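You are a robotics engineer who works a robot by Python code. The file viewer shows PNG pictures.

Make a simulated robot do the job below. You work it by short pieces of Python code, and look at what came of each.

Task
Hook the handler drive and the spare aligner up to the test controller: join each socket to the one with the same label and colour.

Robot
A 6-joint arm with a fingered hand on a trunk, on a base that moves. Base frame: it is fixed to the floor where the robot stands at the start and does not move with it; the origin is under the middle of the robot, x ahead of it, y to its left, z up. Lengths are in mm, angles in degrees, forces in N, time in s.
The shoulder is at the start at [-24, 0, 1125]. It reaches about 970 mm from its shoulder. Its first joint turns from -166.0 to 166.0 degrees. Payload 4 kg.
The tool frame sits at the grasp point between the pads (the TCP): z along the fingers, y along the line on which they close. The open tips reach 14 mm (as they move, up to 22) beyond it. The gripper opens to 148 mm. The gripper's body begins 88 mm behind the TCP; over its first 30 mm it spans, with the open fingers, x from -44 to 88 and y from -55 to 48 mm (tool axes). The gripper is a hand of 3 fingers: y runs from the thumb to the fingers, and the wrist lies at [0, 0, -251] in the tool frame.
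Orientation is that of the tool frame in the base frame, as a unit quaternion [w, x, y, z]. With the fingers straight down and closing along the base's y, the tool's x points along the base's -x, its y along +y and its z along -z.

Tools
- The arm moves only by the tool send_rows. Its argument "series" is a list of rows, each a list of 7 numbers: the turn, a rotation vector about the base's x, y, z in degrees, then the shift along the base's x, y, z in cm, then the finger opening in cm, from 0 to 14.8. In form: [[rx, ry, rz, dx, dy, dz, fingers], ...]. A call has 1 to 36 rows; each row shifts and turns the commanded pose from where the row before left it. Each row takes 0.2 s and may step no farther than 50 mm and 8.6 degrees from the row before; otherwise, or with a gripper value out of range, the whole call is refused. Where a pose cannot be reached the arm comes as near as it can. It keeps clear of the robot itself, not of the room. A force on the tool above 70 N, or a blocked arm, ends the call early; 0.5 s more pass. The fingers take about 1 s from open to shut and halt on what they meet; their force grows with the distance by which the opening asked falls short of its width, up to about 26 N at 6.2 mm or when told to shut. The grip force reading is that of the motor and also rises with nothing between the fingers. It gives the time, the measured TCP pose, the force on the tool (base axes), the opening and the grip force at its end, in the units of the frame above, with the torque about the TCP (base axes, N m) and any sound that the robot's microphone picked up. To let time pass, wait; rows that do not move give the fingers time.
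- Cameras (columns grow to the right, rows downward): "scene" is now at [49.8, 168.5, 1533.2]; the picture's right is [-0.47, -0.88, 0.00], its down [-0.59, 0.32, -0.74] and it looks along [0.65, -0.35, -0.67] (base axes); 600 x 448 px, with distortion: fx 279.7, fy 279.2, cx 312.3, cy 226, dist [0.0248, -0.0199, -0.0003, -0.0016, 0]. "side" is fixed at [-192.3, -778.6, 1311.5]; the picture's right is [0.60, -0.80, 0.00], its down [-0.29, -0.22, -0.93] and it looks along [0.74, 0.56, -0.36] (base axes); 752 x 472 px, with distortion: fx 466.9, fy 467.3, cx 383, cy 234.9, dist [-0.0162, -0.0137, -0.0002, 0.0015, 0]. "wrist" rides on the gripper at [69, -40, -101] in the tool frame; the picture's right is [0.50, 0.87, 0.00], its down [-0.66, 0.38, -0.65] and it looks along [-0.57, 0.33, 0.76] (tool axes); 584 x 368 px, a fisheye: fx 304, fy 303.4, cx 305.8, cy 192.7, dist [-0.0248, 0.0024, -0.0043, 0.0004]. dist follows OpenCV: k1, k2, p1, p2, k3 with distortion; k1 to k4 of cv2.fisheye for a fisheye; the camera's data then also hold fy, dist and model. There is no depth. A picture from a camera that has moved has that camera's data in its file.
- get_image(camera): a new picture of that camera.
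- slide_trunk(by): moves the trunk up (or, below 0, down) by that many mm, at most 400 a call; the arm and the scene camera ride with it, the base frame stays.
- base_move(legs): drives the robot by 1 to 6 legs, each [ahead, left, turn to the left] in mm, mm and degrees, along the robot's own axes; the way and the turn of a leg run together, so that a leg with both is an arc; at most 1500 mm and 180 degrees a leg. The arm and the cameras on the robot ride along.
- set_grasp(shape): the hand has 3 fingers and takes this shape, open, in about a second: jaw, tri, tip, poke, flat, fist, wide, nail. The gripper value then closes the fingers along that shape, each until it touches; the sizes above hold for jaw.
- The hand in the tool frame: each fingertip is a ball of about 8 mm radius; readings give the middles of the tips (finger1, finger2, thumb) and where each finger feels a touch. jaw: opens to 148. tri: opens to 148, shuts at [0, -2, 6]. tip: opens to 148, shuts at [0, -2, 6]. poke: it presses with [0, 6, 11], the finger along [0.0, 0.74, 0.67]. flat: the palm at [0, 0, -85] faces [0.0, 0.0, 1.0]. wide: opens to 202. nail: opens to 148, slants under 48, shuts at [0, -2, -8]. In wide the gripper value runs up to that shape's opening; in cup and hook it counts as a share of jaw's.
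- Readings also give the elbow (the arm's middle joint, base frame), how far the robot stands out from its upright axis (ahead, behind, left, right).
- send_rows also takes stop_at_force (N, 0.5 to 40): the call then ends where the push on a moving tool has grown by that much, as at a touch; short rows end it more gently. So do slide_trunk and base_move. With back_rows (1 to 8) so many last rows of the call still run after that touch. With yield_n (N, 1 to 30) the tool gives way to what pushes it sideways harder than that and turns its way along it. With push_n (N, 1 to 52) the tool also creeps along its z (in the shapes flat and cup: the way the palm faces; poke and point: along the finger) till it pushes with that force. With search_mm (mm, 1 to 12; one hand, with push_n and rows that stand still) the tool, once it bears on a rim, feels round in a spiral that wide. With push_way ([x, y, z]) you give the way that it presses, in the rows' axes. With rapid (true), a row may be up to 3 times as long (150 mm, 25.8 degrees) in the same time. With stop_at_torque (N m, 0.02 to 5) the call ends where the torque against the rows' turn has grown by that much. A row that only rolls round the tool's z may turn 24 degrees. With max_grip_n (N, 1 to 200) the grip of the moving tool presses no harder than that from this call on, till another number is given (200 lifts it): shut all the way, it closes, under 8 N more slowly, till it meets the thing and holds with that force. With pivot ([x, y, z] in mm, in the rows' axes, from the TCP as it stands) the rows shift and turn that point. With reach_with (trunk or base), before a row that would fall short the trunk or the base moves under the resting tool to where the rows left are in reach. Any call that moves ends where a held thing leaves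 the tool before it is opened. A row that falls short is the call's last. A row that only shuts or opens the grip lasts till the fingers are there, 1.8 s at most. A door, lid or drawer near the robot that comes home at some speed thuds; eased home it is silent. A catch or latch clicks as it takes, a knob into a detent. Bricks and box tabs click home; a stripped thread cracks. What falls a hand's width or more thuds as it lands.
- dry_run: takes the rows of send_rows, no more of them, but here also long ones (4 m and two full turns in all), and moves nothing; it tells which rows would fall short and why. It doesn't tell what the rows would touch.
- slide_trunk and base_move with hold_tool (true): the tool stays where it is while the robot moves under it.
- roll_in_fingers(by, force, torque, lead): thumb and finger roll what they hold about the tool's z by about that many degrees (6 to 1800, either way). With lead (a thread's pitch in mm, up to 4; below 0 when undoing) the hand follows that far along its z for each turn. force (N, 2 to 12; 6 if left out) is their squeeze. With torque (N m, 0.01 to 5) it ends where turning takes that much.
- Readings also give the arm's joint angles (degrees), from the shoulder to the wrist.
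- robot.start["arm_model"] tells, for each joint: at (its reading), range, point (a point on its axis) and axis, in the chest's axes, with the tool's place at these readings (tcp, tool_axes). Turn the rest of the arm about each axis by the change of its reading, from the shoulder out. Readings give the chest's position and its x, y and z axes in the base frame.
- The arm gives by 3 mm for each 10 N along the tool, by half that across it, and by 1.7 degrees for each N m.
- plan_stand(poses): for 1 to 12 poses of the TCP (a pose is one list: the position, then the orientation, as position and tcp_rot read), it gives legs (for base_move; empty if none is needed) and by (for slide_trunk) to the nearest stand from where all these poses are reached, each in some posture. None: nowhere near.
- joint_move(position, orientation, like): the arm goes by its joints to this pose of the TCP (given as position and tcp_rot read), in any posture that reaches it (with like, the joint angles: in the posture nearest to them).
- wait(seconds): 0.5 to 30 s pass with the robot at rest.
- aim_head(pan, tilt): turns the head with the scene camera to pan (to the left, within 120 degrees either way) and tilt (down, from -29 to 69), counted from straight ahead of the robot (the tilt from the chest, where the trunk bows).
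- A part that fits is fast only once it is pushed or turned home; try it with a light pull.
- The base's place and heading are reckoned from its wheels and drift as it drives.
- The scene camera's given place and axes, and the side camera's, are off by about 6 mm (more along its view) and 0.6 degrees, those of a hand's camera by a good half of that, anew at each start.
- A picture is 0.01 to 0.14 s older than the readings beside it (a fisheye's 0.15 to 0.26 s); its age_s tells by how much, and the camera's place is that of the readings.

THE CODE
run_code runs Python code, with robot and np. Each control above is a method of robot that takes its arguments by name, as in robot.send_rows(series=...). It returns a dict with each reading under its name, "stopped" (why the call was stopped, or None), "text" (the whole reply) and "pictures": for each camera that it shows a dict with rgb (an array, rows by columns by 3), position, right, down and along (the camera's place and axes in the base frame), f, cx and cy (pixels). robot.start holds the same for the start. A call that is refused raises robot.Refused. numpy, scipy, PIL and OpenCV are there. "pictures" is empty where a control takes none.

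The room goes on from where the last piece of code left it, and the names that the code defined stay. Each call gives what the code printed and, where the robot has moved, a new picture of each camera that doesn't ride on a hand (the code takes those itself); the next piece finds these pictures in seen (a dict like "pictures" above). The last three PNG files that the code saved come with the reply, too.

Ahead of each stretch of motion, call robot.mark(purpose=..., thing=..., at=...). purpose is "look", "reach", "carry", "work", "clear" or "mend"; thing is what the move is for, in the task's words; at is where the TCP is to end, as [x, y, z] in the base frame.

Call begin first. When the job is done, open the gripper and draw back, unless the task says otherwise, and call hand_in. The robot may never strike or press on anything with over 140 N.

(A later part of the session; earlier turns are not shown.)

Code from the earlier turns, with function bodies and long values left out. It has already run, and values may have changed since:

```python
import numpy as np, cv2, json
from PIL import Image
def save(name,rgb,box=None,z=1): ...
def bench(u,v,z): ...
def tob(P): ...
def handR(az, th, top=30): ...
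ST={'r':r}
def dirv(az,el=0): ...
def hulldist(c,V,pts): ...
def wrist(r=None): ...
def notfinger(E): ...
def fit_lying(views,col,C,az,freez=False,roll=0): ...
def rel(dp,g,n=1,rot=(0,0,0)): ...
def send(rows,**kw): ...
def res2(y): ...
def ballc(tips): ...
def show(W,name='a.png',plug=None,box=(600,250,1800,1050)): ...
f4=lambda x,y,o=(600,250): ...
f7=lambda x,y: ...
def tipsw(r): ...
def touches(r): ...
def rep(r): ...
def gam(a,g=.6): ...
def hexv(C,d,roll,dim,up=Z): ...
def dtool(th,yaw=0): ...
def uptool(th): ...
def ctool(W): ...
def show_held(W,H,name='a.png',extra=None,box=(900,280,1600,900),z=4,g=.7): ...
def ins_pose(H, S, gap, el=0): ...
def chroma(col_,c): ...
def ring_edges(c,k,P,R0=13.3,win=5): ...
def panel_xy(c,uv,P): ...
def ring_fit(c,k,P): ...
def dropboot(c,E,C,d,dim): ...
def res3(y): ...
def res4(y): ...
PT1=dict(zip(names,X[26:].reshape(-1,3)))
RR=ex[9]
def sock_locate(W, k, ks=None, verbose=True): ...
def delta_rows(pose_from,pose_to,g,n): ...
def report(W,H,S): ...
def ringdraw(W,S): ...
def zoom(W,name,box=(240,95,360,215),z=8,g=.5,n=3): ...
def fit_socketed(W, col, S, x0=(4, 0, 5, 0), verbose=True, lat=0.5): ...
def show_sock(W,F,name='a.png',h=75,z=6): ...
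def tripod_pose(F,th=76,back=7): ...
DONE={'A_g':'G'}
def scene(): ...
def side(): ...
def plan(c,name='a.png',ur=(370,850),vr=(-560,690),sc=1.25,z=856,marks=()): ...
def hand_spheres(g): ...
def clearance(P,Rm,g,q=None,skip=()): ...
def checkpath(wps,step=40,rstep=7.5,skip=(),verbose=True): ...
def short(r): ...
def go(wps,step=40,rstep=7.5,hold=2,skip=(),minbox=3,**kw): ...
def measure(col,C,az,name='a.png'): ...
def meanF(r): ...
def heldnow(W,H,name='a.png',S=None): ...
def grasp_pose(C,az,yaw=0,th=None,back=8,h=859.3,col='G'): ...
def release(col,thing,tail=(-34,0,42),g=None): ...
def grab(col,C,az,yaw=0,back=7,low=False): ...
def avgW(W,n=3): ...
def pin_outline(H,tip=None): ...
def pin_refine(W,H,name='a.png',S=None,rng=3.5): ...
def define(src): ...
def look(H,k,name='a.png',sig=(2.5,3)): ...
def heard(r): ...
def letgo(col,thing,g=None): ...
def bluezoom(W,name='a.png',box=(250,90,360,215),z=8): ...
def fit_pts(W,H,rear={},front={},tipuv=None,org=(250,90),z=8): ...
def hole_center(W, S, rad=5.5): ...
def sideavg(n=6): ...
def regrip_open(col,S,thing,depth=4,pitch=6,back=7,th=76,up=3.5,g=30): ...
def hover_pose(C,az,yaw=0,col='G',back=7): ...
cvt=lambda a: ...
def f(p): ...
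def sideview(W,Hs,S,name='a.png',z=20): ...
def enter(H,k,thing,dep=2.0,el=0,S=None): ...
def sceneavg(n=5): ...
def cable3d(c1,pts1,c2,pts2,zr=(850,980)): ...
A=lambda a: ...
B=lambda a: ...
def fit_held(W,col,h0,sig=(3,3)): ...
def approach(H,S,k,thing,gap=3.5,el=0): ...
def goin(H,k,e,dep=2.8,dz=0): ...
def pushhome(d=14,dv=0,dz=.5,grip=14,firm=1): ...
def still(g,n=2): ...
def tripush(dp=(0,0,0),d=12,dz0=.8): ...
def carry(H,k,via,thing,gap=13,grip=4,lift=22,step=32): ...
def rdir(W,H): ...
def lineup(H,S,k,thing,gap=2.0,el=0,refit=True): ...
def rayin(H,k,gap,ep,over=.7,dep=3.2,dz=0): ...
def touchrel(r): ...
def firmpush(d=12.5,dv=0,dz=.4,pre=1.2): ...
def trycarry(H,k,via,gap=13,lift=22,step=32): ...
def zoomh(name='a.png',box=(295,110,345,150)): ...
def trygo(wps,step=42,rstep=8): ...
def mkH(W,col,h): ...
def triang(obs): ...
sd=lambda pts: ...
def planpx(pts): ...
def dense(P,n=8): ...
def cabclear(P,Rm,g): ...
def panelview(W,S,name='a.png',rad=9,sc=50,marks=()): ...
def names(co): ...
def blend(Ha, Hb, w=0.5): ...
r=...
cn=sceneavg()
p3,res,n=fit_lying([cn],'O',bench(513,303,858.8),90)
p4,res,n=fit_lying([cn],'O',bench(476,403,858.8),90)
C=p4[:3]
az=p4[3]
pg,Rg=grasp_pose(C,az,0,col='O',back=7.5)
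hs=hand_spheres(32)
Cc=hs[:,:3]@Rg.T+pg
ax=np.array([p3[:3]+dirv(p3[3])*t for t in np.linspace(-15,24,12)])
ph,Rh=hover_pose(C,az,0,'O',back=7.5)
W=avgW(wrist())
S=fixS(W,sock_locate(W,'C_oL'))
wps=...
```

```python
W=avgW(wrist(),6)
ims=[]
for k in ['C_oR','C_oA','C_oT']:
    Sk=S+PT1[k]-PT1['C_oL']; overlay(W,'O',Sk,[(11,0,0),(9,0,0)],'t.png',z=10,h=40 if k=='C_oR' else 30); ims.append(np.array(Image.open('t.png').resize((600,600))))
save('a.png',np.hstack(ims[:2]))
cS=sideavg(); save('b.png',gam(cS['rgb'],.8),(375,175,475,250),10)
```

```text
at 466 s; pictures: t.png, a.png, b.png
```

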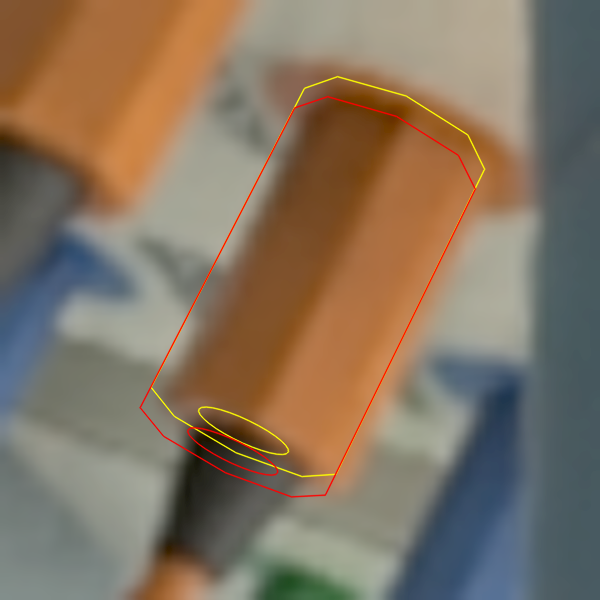

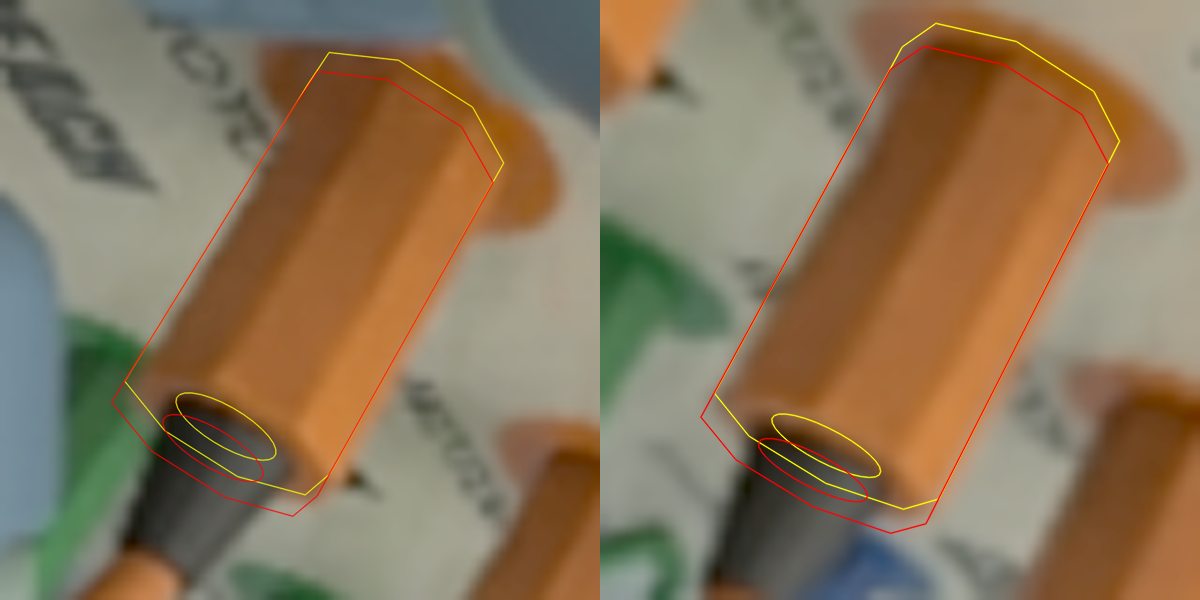

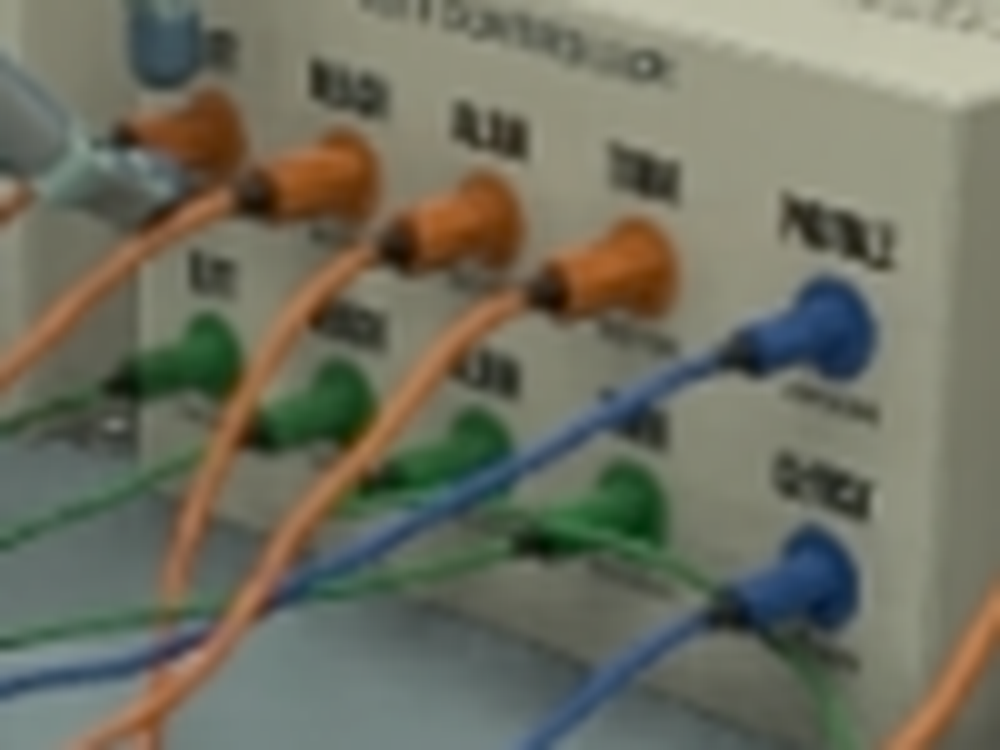

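```python
robot.mark(purpose='reach',thing='orange LIFT lead, handler plug',at=[float(a) for a in grasp_pose(C,az,0,col='O',back=7.5)[0]])
r=go(wps,step=42,rstep=8)
C2,az2=measure('O',C,az); az2=(az2+180)%360-180
footprint(ST['W'],'O',C2,az2,0,g=30,name='b.png',back=7.0,th=54)
save('c.png',ST['W']['rgb'],None,2)
pg,Rg=grasp_pose(C2,az2,0,th=54,col='O',back=7); hs=hand_spheres(30); Cc=hs[:,:3]@Rg.T+pg
tt=np.linspace(-15,26,14); ax=np.array([p3[:3]+dirv(p3[3])*t for t in tt]); print('clear of O3L',(np.linalg.norm(Cc[:,None]-ax[None],axis=2)-hs[:,3:4]-np.where(tt>15,5,9)[None]).min())
```

```text
13 rows {'box': (28.8, 'row', 0, np.int64(0)), 'table': (14.3, 'row', 12, np.int64(10)), 'plug': (16.5, 'row', 0, np.int64(10), 'C_oL')} J4 -56.0 26.0 J5 -25.0 J6 43.0 72.0 maxstep 15.0
t 468.7 TCP [473.1 376.6 888.8] F [-0.6 -0.1  0.5] gap 31.7 grip 0.1 ['mean force: [-0.11, 0.57, -0.14]'] 
plug [473.8 402.7 858.8] 80.8 moved [-2.4 -0.1 -0. ] n 102 res 0.43
clear of O3L 0.9540518429460203
at 469 s; pictures: scene, side, a.png, b.png, c.png
```

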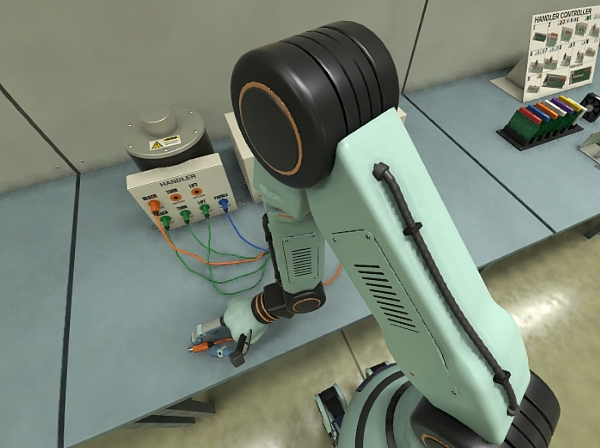

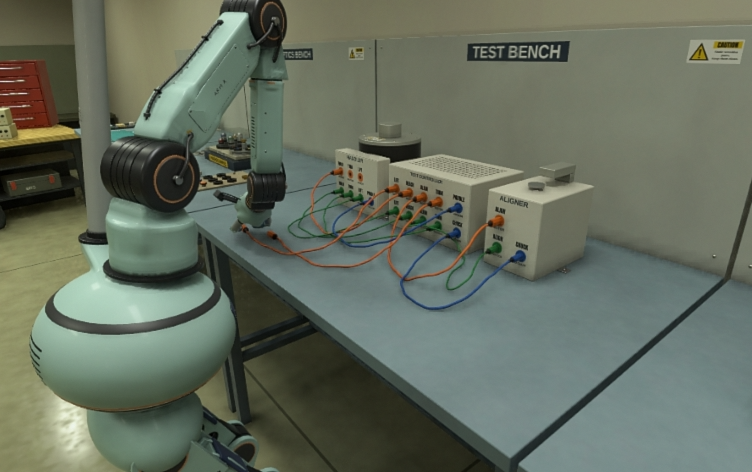

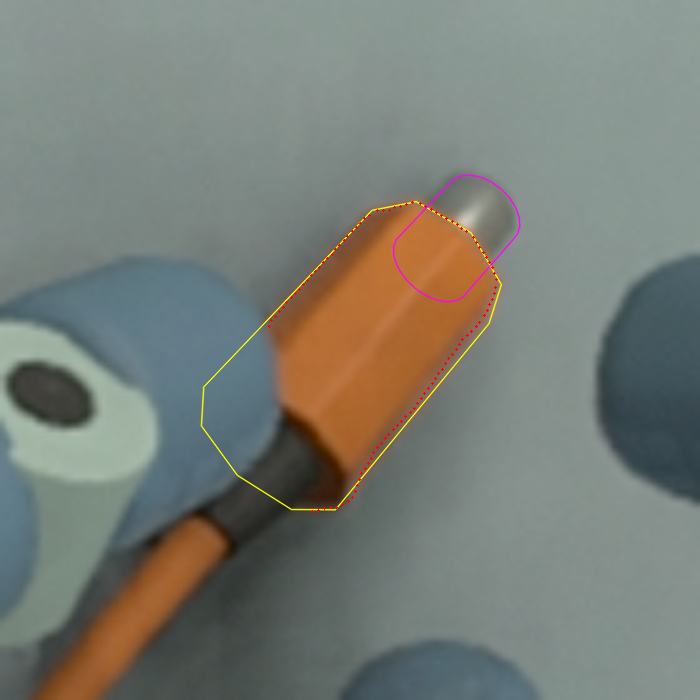

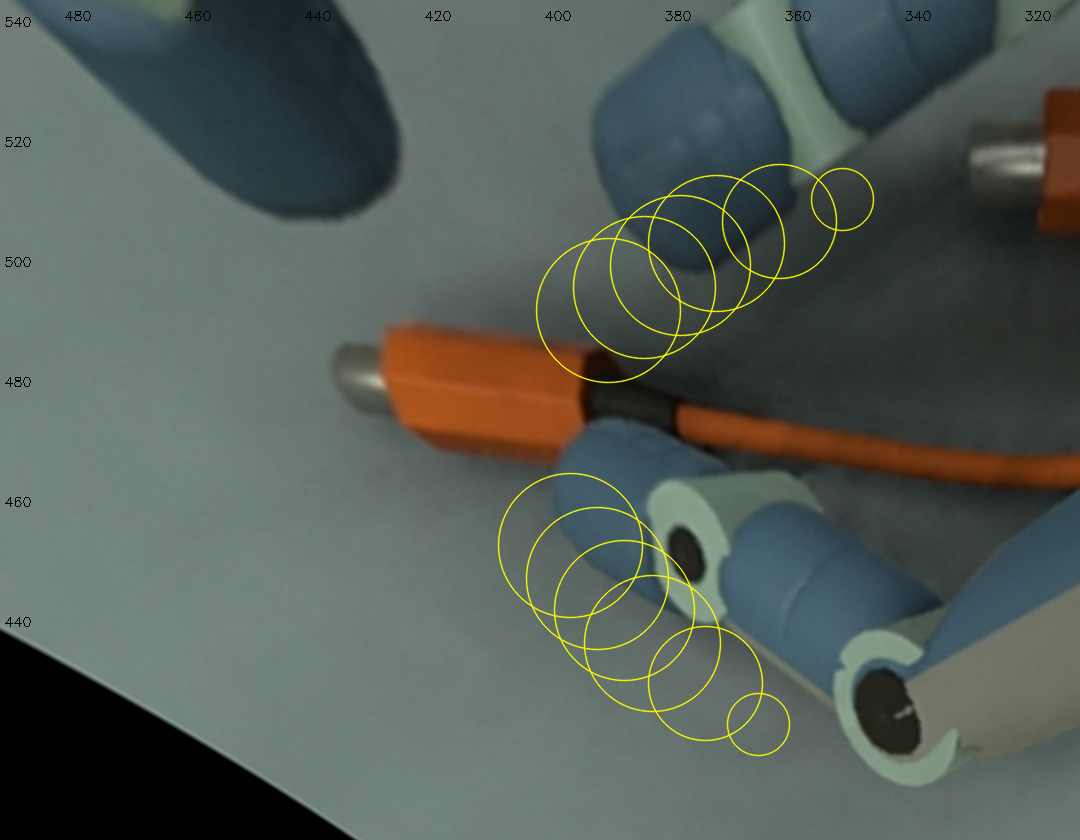

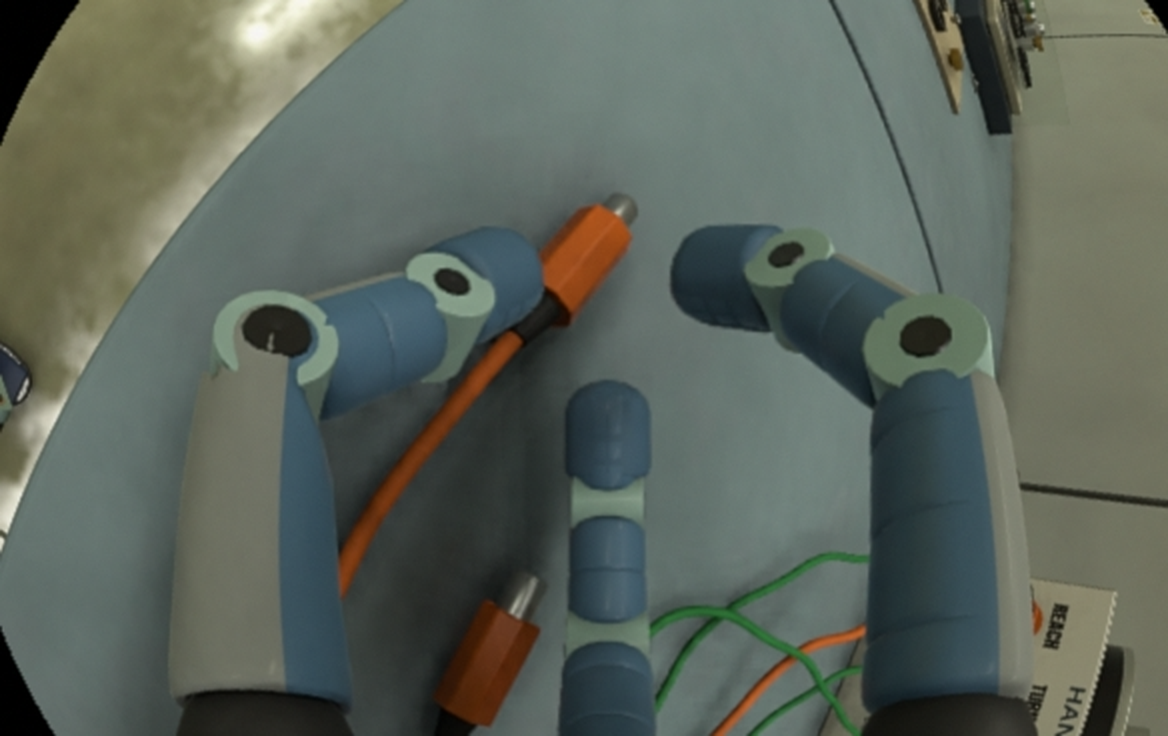

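```python
for th_ in (53,52,51):
    pg,Rg=grasp_pose(C2,az2,0,th=th_,col='O',back=6.5); hs=hand_spheres(30); Cc=hs[:,:3]@Rg.T+pg
    print(th_,'clear of O3L',(np.linalg.norm(Cc[:,None]-ax[None],axis=2)-hs[:,3:4]-np.where(tt>15,5,9)[None]).min())
H=grab2('O',C2,az2+.8,30,back=6.5,pre=3.8,th=52,grip=4)
via=[(bench(520,405,960),handR(62,53)),(bench(625,385,1040),handR(26,52)),(bench(725,330,1020),handR(4,52))]
print(trycarry(H,'H_oL',via,lift=25,step=33))
```

```text
53 clear of O3L 1.9864342113662907
52 clear of O3L 2.6518023067587997
51 clear of O3L 3.3395044936622824
t 470.1 TCP [470.9 396.3 871.3] F [-0.8  1.5  5.6] gap 29.8 grip 0.2 ['mean force: [-0.58, 1.61, 5.7]'] 
  tips [[473.8, 414.7, 886.0], [490.8, 391.0, 858.6], [453.1, 396.8, 859.6]] touch rel [None, [2.1, -0.2, -8.6], [0.4, 2.4, -8.8]]
rise 2.3 dz 0.1
t 471.7 TCP [472.1 396.8 868.6] F [ 0.1 -0.4  0.2] gap 17.2 grip 2.9 ['mean force: [-0.03, 0.13, -0.03]'] 
  tips [[473.3, 407.7, 876.1], [486.7, 395.0, 858.4], [458.8, 398.2, 859.6]] touch rel [None, [-5.6, 1.3, 0.3], [4.6, -0.5, -1.3]]
held [ 8.9  1.3 -1.1 51.5  0.3 -4.6] n 71 res [0.4 0.4 0.4]
16 rows {'box': (26.5, 'row', 15, np.int64(0)), 'table': (18.3, 'row', 0, np.int64(20)), 'plug': (56.7, 'row', 15, np.int64(10), 'H_gL')} J4 -51.0 65.0 J5 -26.0 J6 17.0 61.0 maxstep 15.0
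True every row is in reach
fingertips at the last pose, as now bent (base frame): [[843.0, 121.0, 985.0], [829.0, 109.0, 968.
True
at 472 s; pictures: scene, side, a.png, c.png
```

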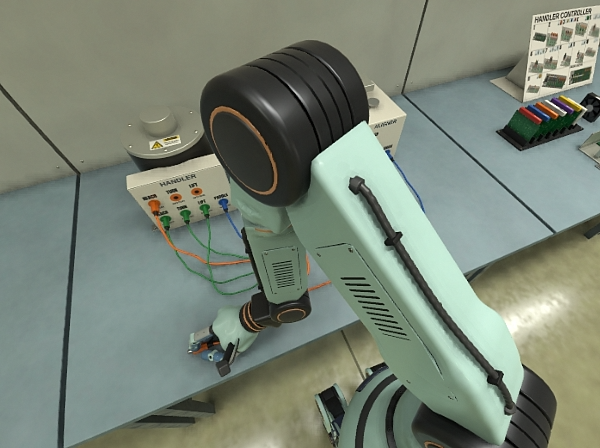

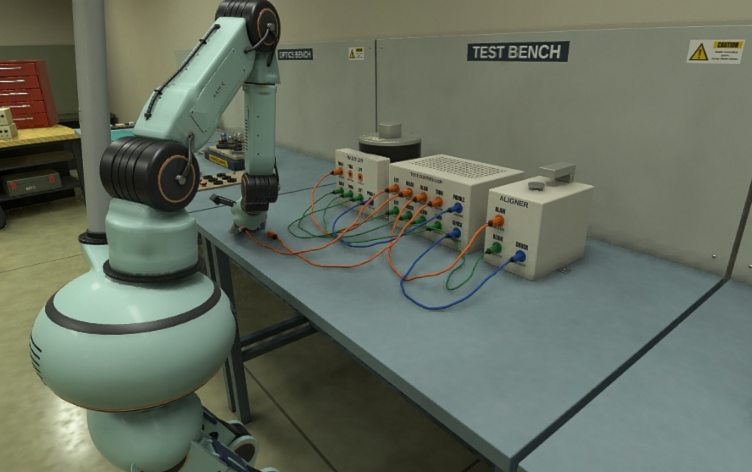

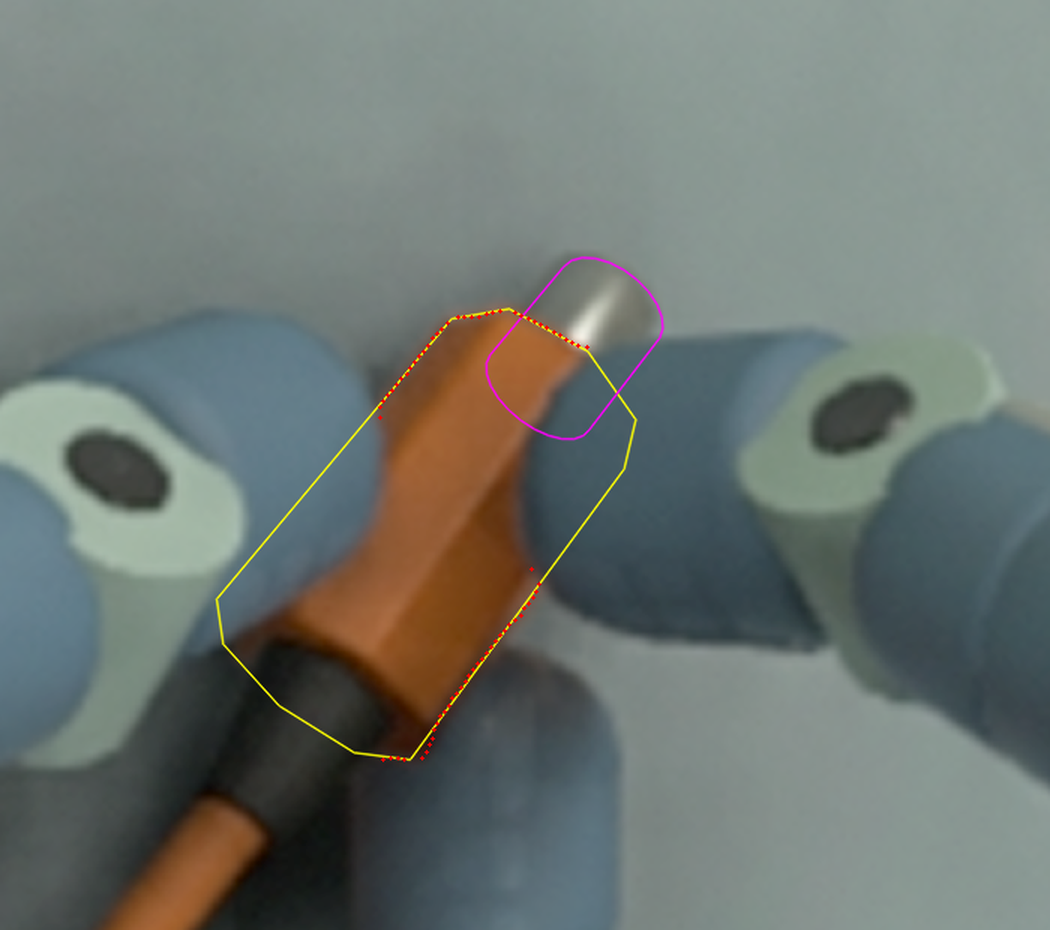

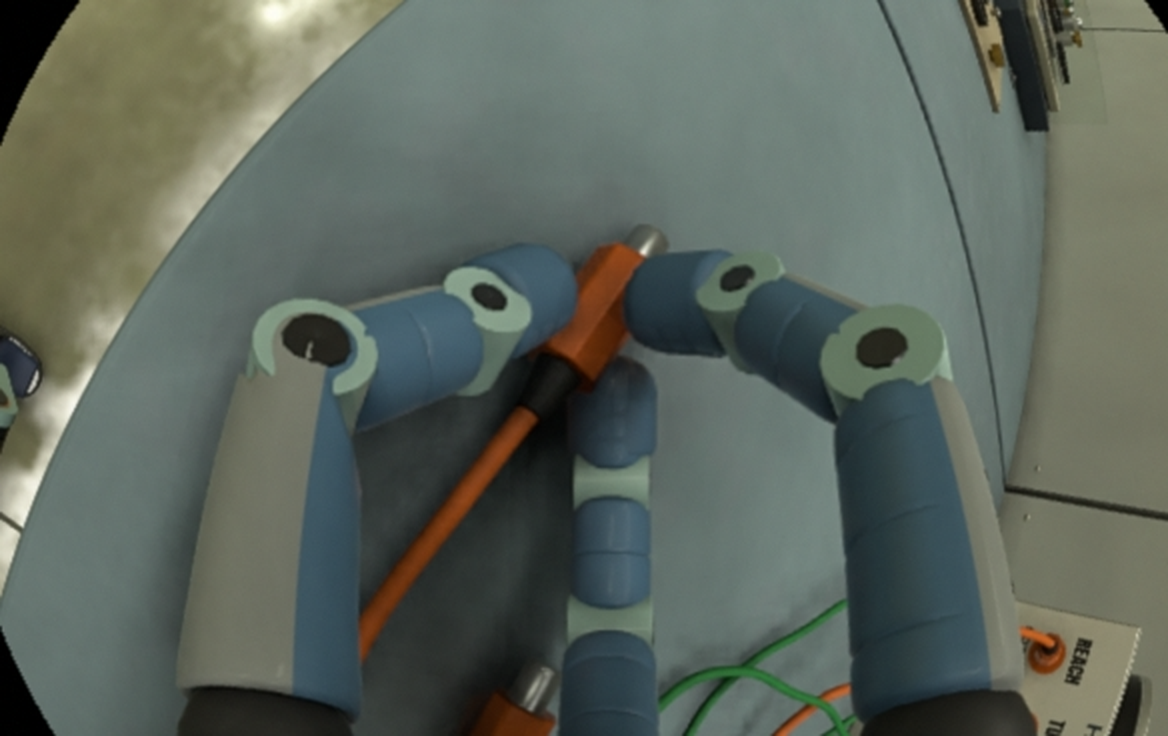

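```python
via=[(bench(500,410,985),handR(66,52)),(bench(605,395,1075),handR(32,52)),(bench(720,335,1035),handR(5,52))]
assert trycarry(H,'H_oL',via,lift=25,step=33)
H,S=carry(H,'H_oL',via,'orange LIFT lead, handler plug',gap=13,grip=7,lift=25,step=33)
W=ST['W']; Hb=fit_held(W,'O',H['h']*[1,0,1,1,1,0],sig=(2,2)); Hj=fit_joint(W,Hb,'a.png',S)
report(W,Hb,S)
```

```text
17 rows {'box': (26.5, 'row', 16, np.int64(0)), 'table': (17.7, 'row', 0, np.int64(20)), 'plug': (56.7, 'row', 16, np.int64(10), 'H_gL')} J4 -51.0 68.0 J5 -20.0 J6 14.0 65.0 maxstep 19.0
True every row is in reach
fingertips at the last pose, as now bent (base frame): [[844.0, 120.0, 985.0], [829.0, 109.0, 968.
17 rows {'box': (26.5, 'row', 16, np.int64(0)), 'table': (17.7, 'row', 0, np.int64(20)), 'plug': (56.7, 'row', 16, np.int64(10), 'H_gL')} J4 -51.0 68.0 J5 -20.0 J6 14.0 65.0 maxstep 19.0
t 475.8 TCP [779.3 318.6 978.9] F [ 0.6 -0.4 -0.7] gap 17.0 grip 2.9 ['mean force: [0.07, 0.01, -0.39]'] 
  tips [[789.7, 318.9, 985.4], [778.9, 304.2, 967.9], [779.0, 332.0, 969.9]] touch rel [None, [-0.4, 5.9, 0.4], [0.1, -5.1, -0.8]]
rings [('H_oT', 38), ('H_oL', 55), ('H_gT', 39), ('H_gL', 23)] shift [1.  0.1 2.5] socket [827.8 319.2 965.8]
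held [10.4  0.3 -1.9 49.8 -0.7  1.7] n 62 res [0.4 0.3 0.4]
tip-socket [-12.5  -1.6   1.6] axis [57.3 -1.3  1.9]
pin shift px 0.0 -0.5 score 2.03
tip-socket [-12.3  -1.4   1.6] axis [57.3 -1.3  1.9]
held [10.5  0.2 -2.  49.4 -0.5  1.2] n 62 res [0.4 0.3 0.4]
joint [10.4  0.1 -2.3 47.5  0.4  0. ] npin 40 pin res 0.66 body res 0.16
tip-socket [-12.5  -1.2   2.6] axis [57.2 -0.3  4.1]
tip-socket [-12.4  -1.6   1.7] axis [57.2 -1.2  2.3]
at 476 s; pictures: scene, side, c.png, b.png, a.png
```

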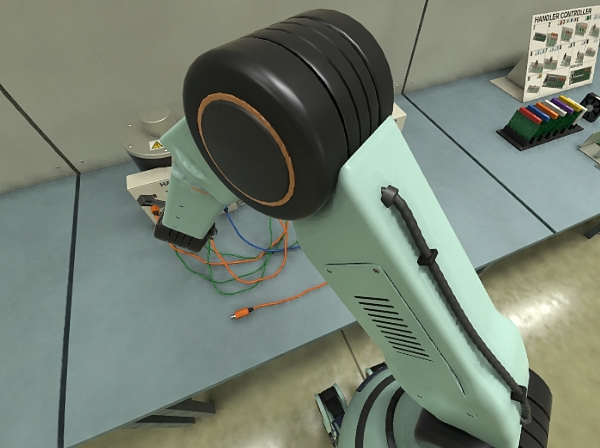

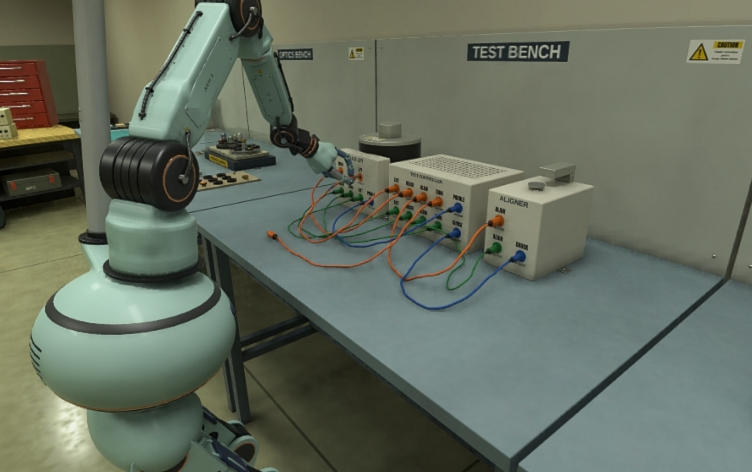

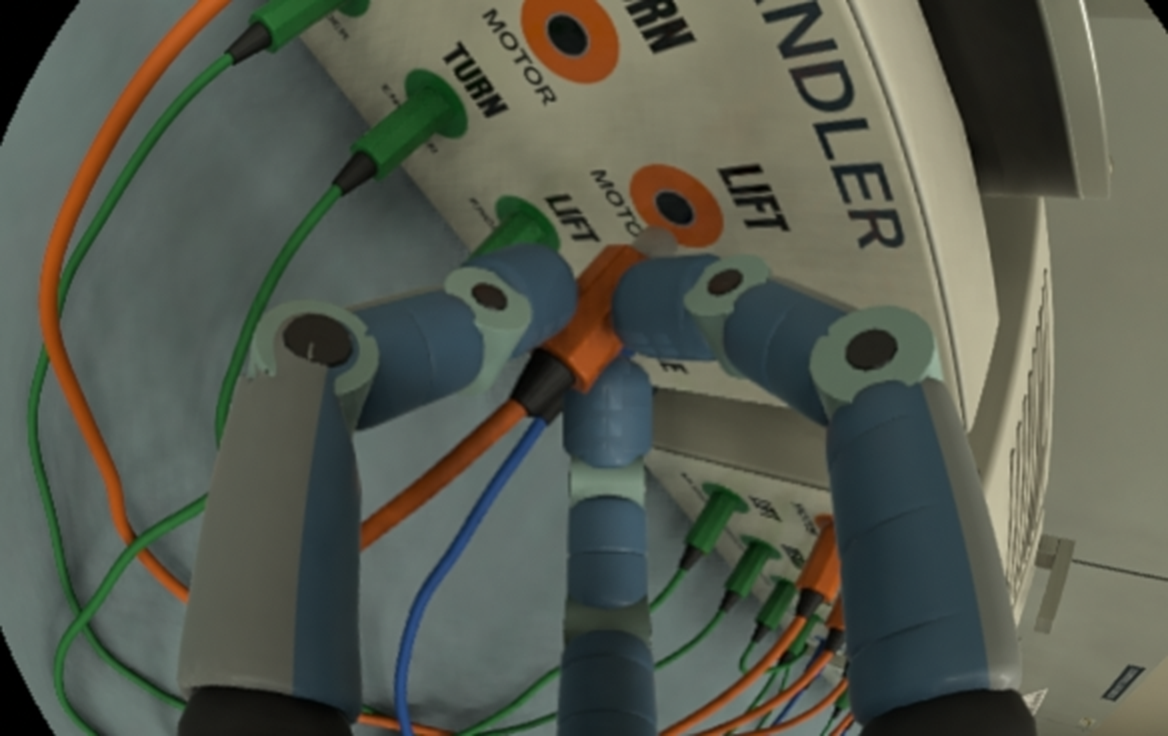

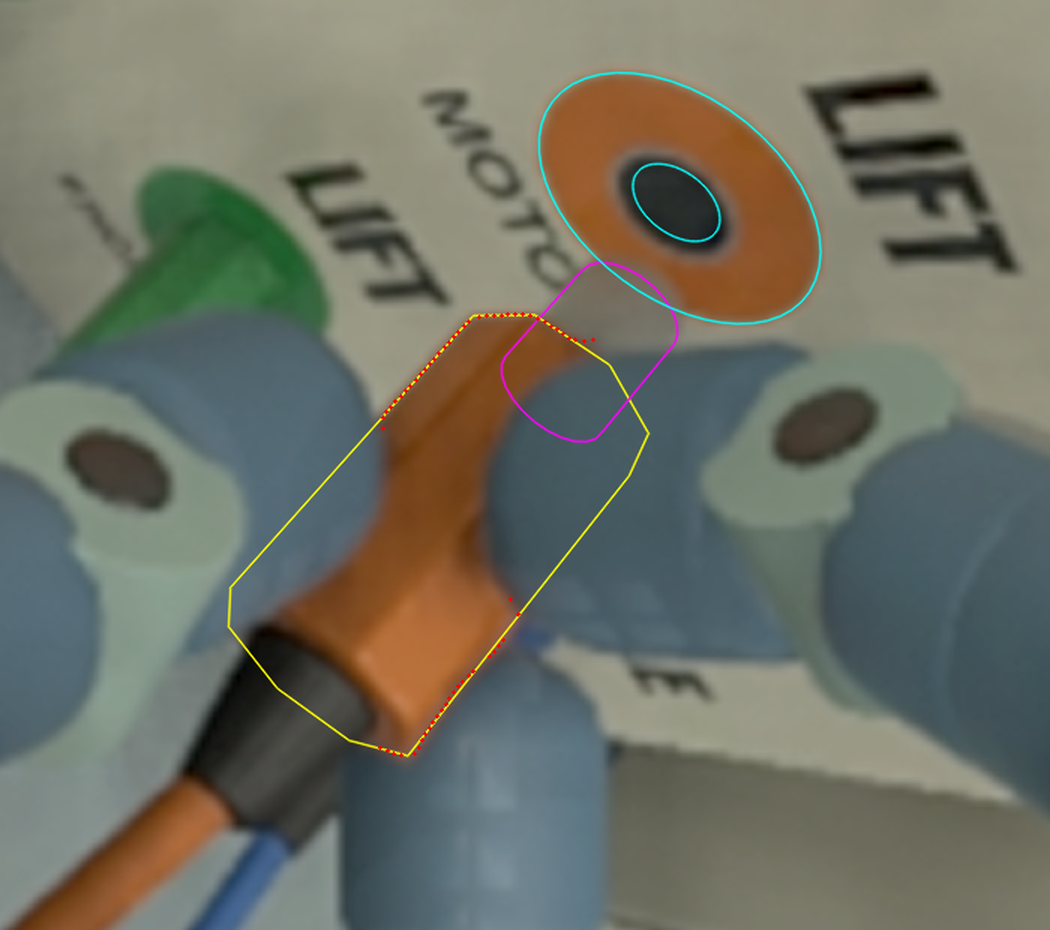

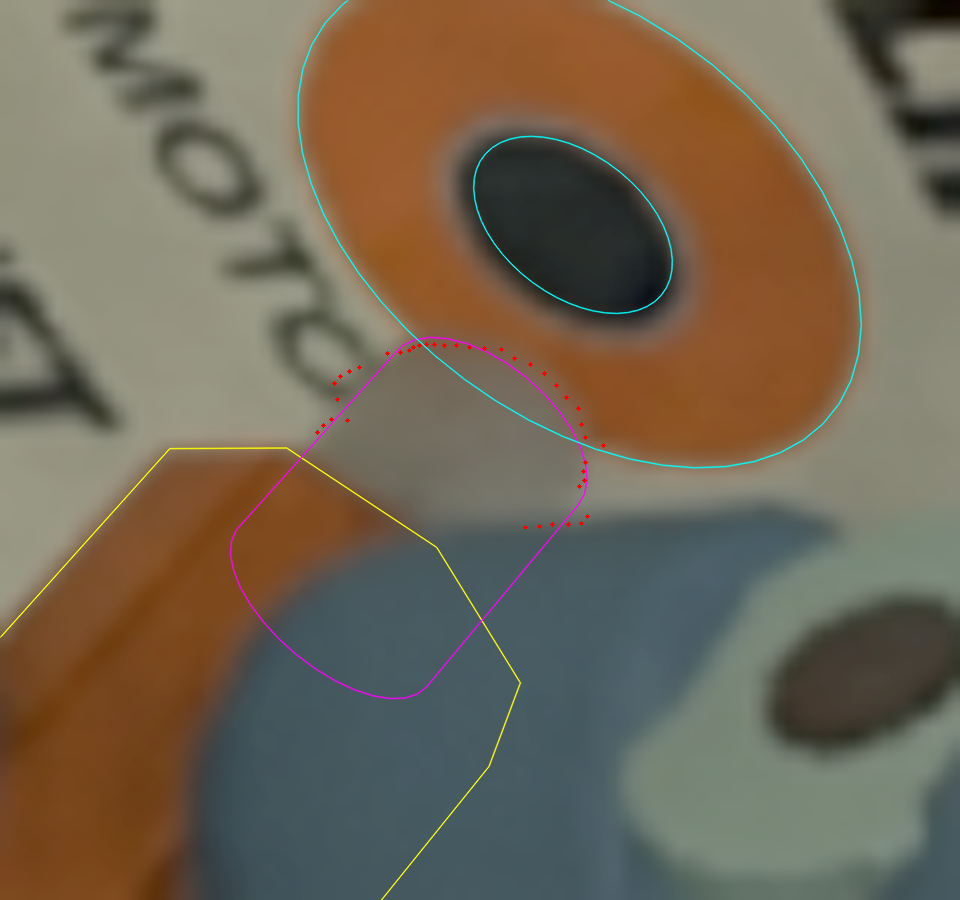

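```python
Hm=blend(Hb,Hj,.9)
H,S,e=approach2(Hm,S,'H_oL','orange LIFT lead, handler plug',gap=4,el=1)
W=ST['W']; panelview(W,S,'c.png',rad=15,sc=30,marks=[(0,0,RR),(0,0,5.3)])
```

```text
t 476.7 TCP [786.9 321.3 977.7] F [ 0.4  0.2 -0.1] gap 16.2 grip 3.2 ['mean force: [0.09, 0.05, -0.49]'] 
  tips [[798.2, 321.2, 984.0], [786.0, 306.9, 966.7], [785.2, 335.8, 967.6]] touch rel [None, [-0.7, 5.2, 0.1], [0.3, -7.1, 0.4]]
rings [('H_oT', 44), ('H_oL', 36), ('H_gT', 24)] shift [-0.2  0.6  1.2] socket [826.6 319.7 964.4]
pin shift px 2.0 0.75 score 1.24
tip-socket [-4.4  0.9  1.8] axis [57.3  0.   1. ]
tip-socket [-4.1  0.2  2.5] axis [57.3  0.   1. ]
err [-4.1  0.2  2.5]
at 477 s; pictures: scene, side, a.png, b.png, c.png
```

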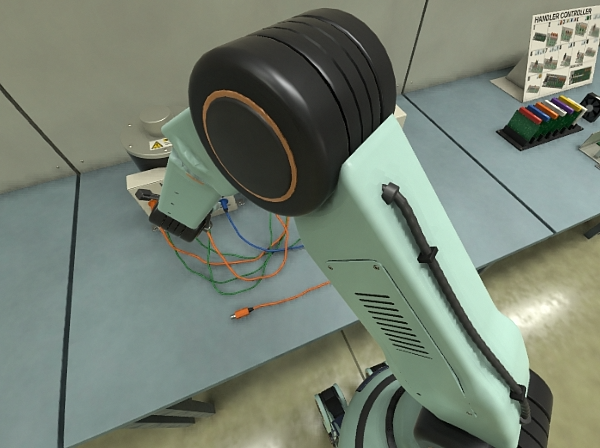

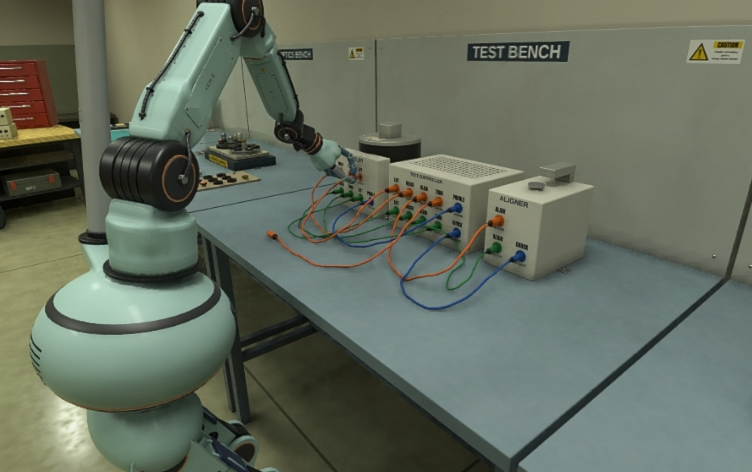

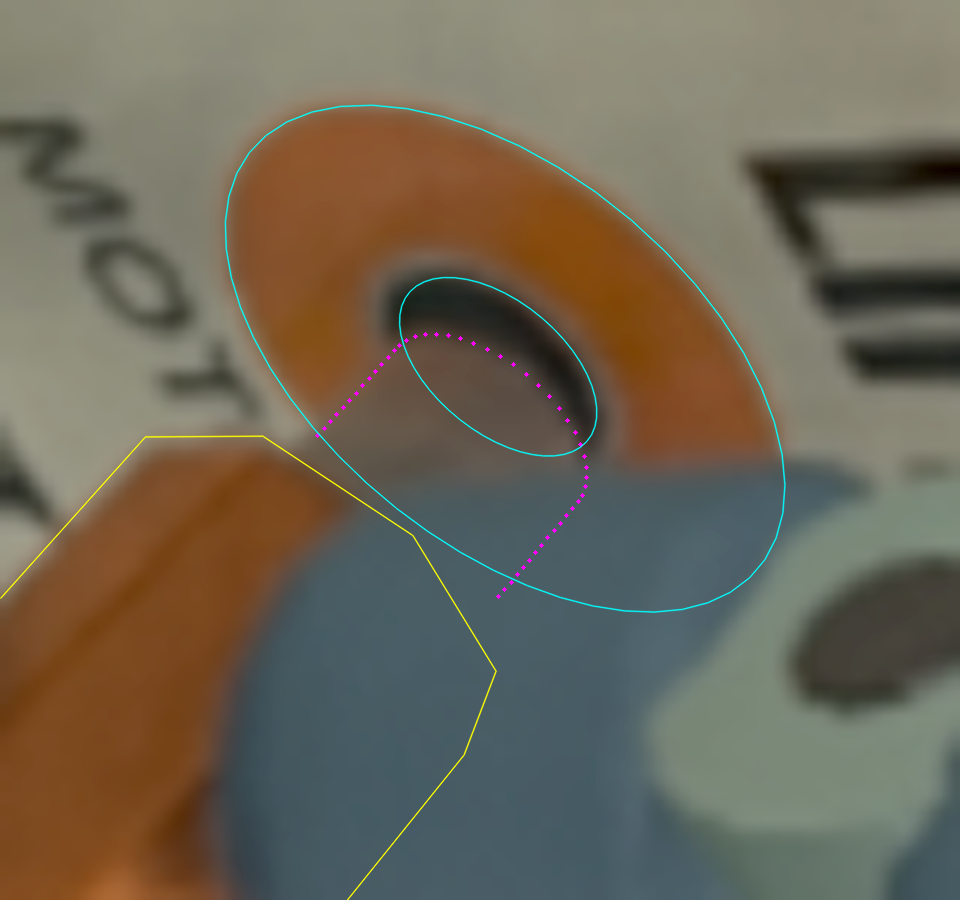

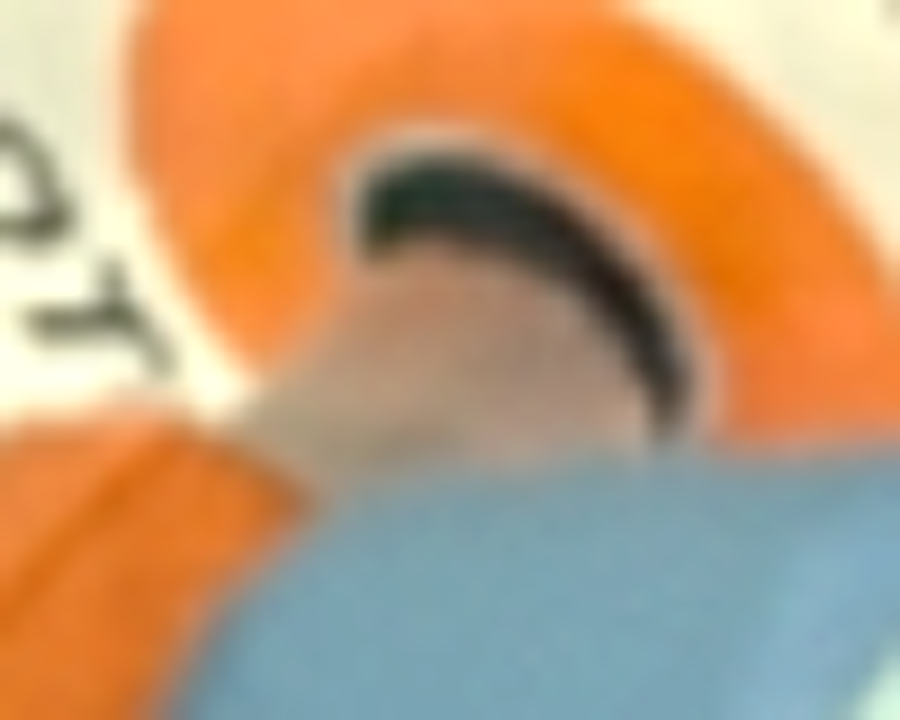

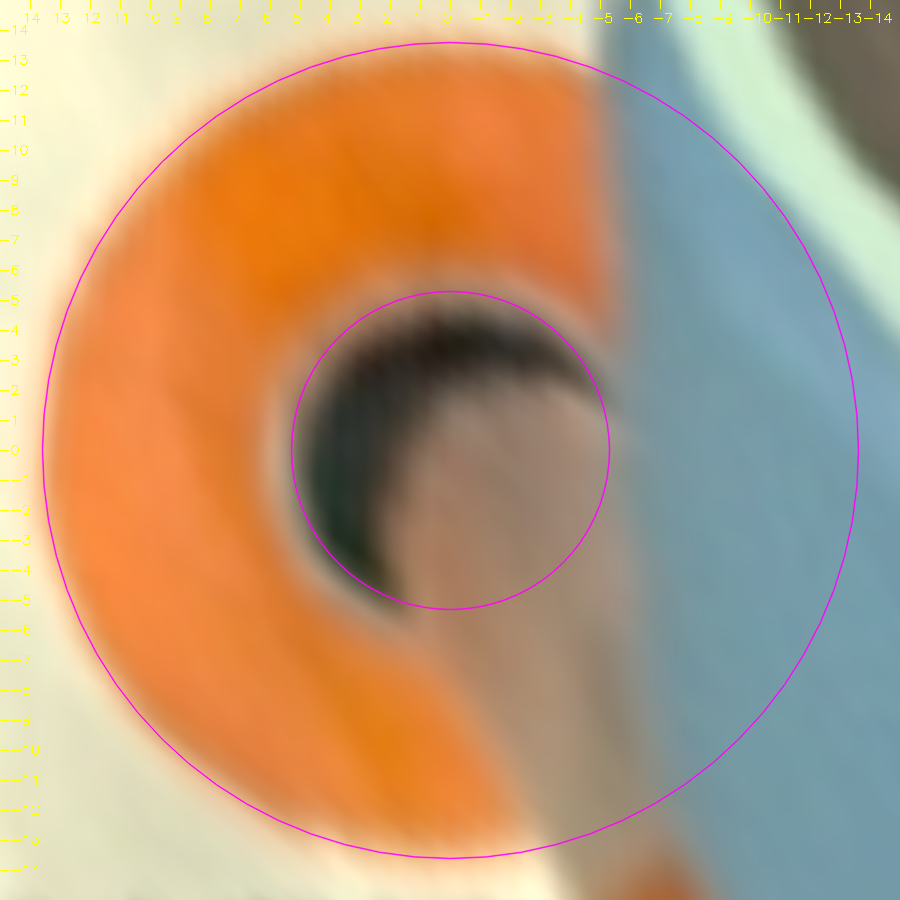

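```python
W=avgW(wrist(),5); ST['W']=W; Hb=fit_held(W,'O',Hm['h']*[1,0,1,1,1,0],sig=(2,2)); Hj=fit_joint(W,Hb,'a.png',S); report(W,Hb,S); show_held(W,Hj,'b.png')
```

```text
held [10.3  0.1 -2.5 44.3 -0.5 -3. ] n 66 res [0.3 0.3 0.5]
joint [10.2 -0.1 -2.7 42.5  0.5 -3.7] npin 14 pin res 0.49 body res 0.19
tip-socket [-5.   1.   4.1] axis [57.   0.3  6.2]
tip-socket [-4.9  0.5  3.2] axis [57.1 -0.8  4.4]
at 477 s; pictures: a.png, b.png
```

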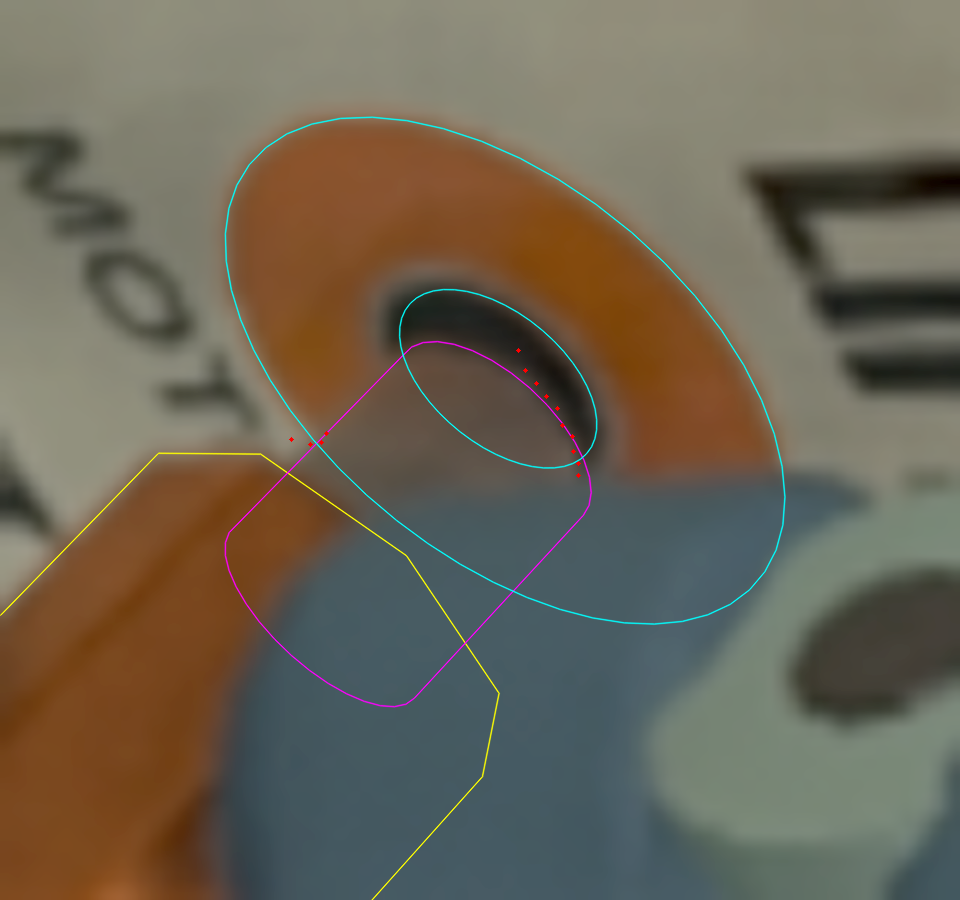

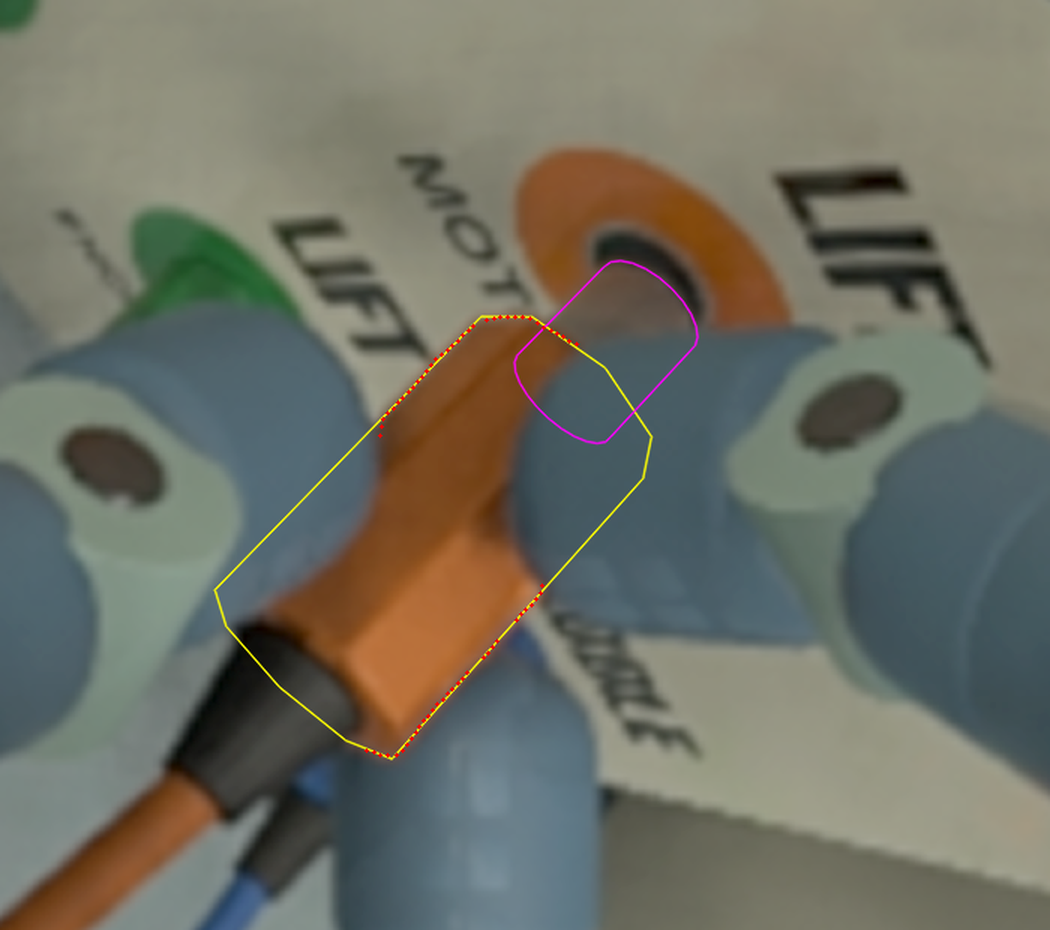

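```python
Hm=blend(Hb,Hj,.7)
H,S,e=approach2(Hm,S,'H_oL','orange LIFT lead, handler plug',gap=3.2,el=2.5)
W=ST['W']; panelview(W,S,'c.png',rad=15,sc=30,marks=[(0,0,RR),(0,0,5.3)])
Hb=fit_held(W,'O',Hm['h']*[1,0,1,1,1,0],sig=(2,2)); Hj=fit_joint(W,Hb,'a.png',S); report(W,Hb,S)
```

```text
t 477.6 TCP [788.9 320.8 974.3] F [-1.  -0.4 -0.9] gap 16.2 grip 3.1 ['mean force: [0.05, -0.27, -0.27]'] 
  tips [[800.5, 320.8, 980.0], [787.3, 306.5, 963.4], [786.5, 335.4, 964.3]] touch rel [None, [-1.1, 5.7, -0.1], [0.7, -6.7, 0.2]]
rings [('H_oT', 42), ('H_oL', 35), ('H_gT', 27)] shift [-1.1  1.6  1.4] socket [825.7 320.8 964.6]
pin shift px 0.0 0.5 score 1.12
tip-socket [-3.6 -0.1  0.2] axis [57.3 -0.   2.2]
tip-socket [-3.7 -0.3  0.2] axis [57.3 -0.   2.2]
err [-3.7 -0.3  0.2]
held [10.4  0.  -2.5 43.9 -0.3  0.9] n 61 res [0.3 0.3 0.3]
joint [10.1 -0.1 -2.3 42.9  1.4  5.6] npin 11 pin res 0.28 body res 0.17
tip-socket [-3.8  0.5  0.6] axis [57.2  1.1  2.3]
tip-socket [-3.6 -0.4 -0.2] axis [57.3 -0.5  1.4]
at 478 s; pictures: scene, side, b.png, c.png, a.png
```

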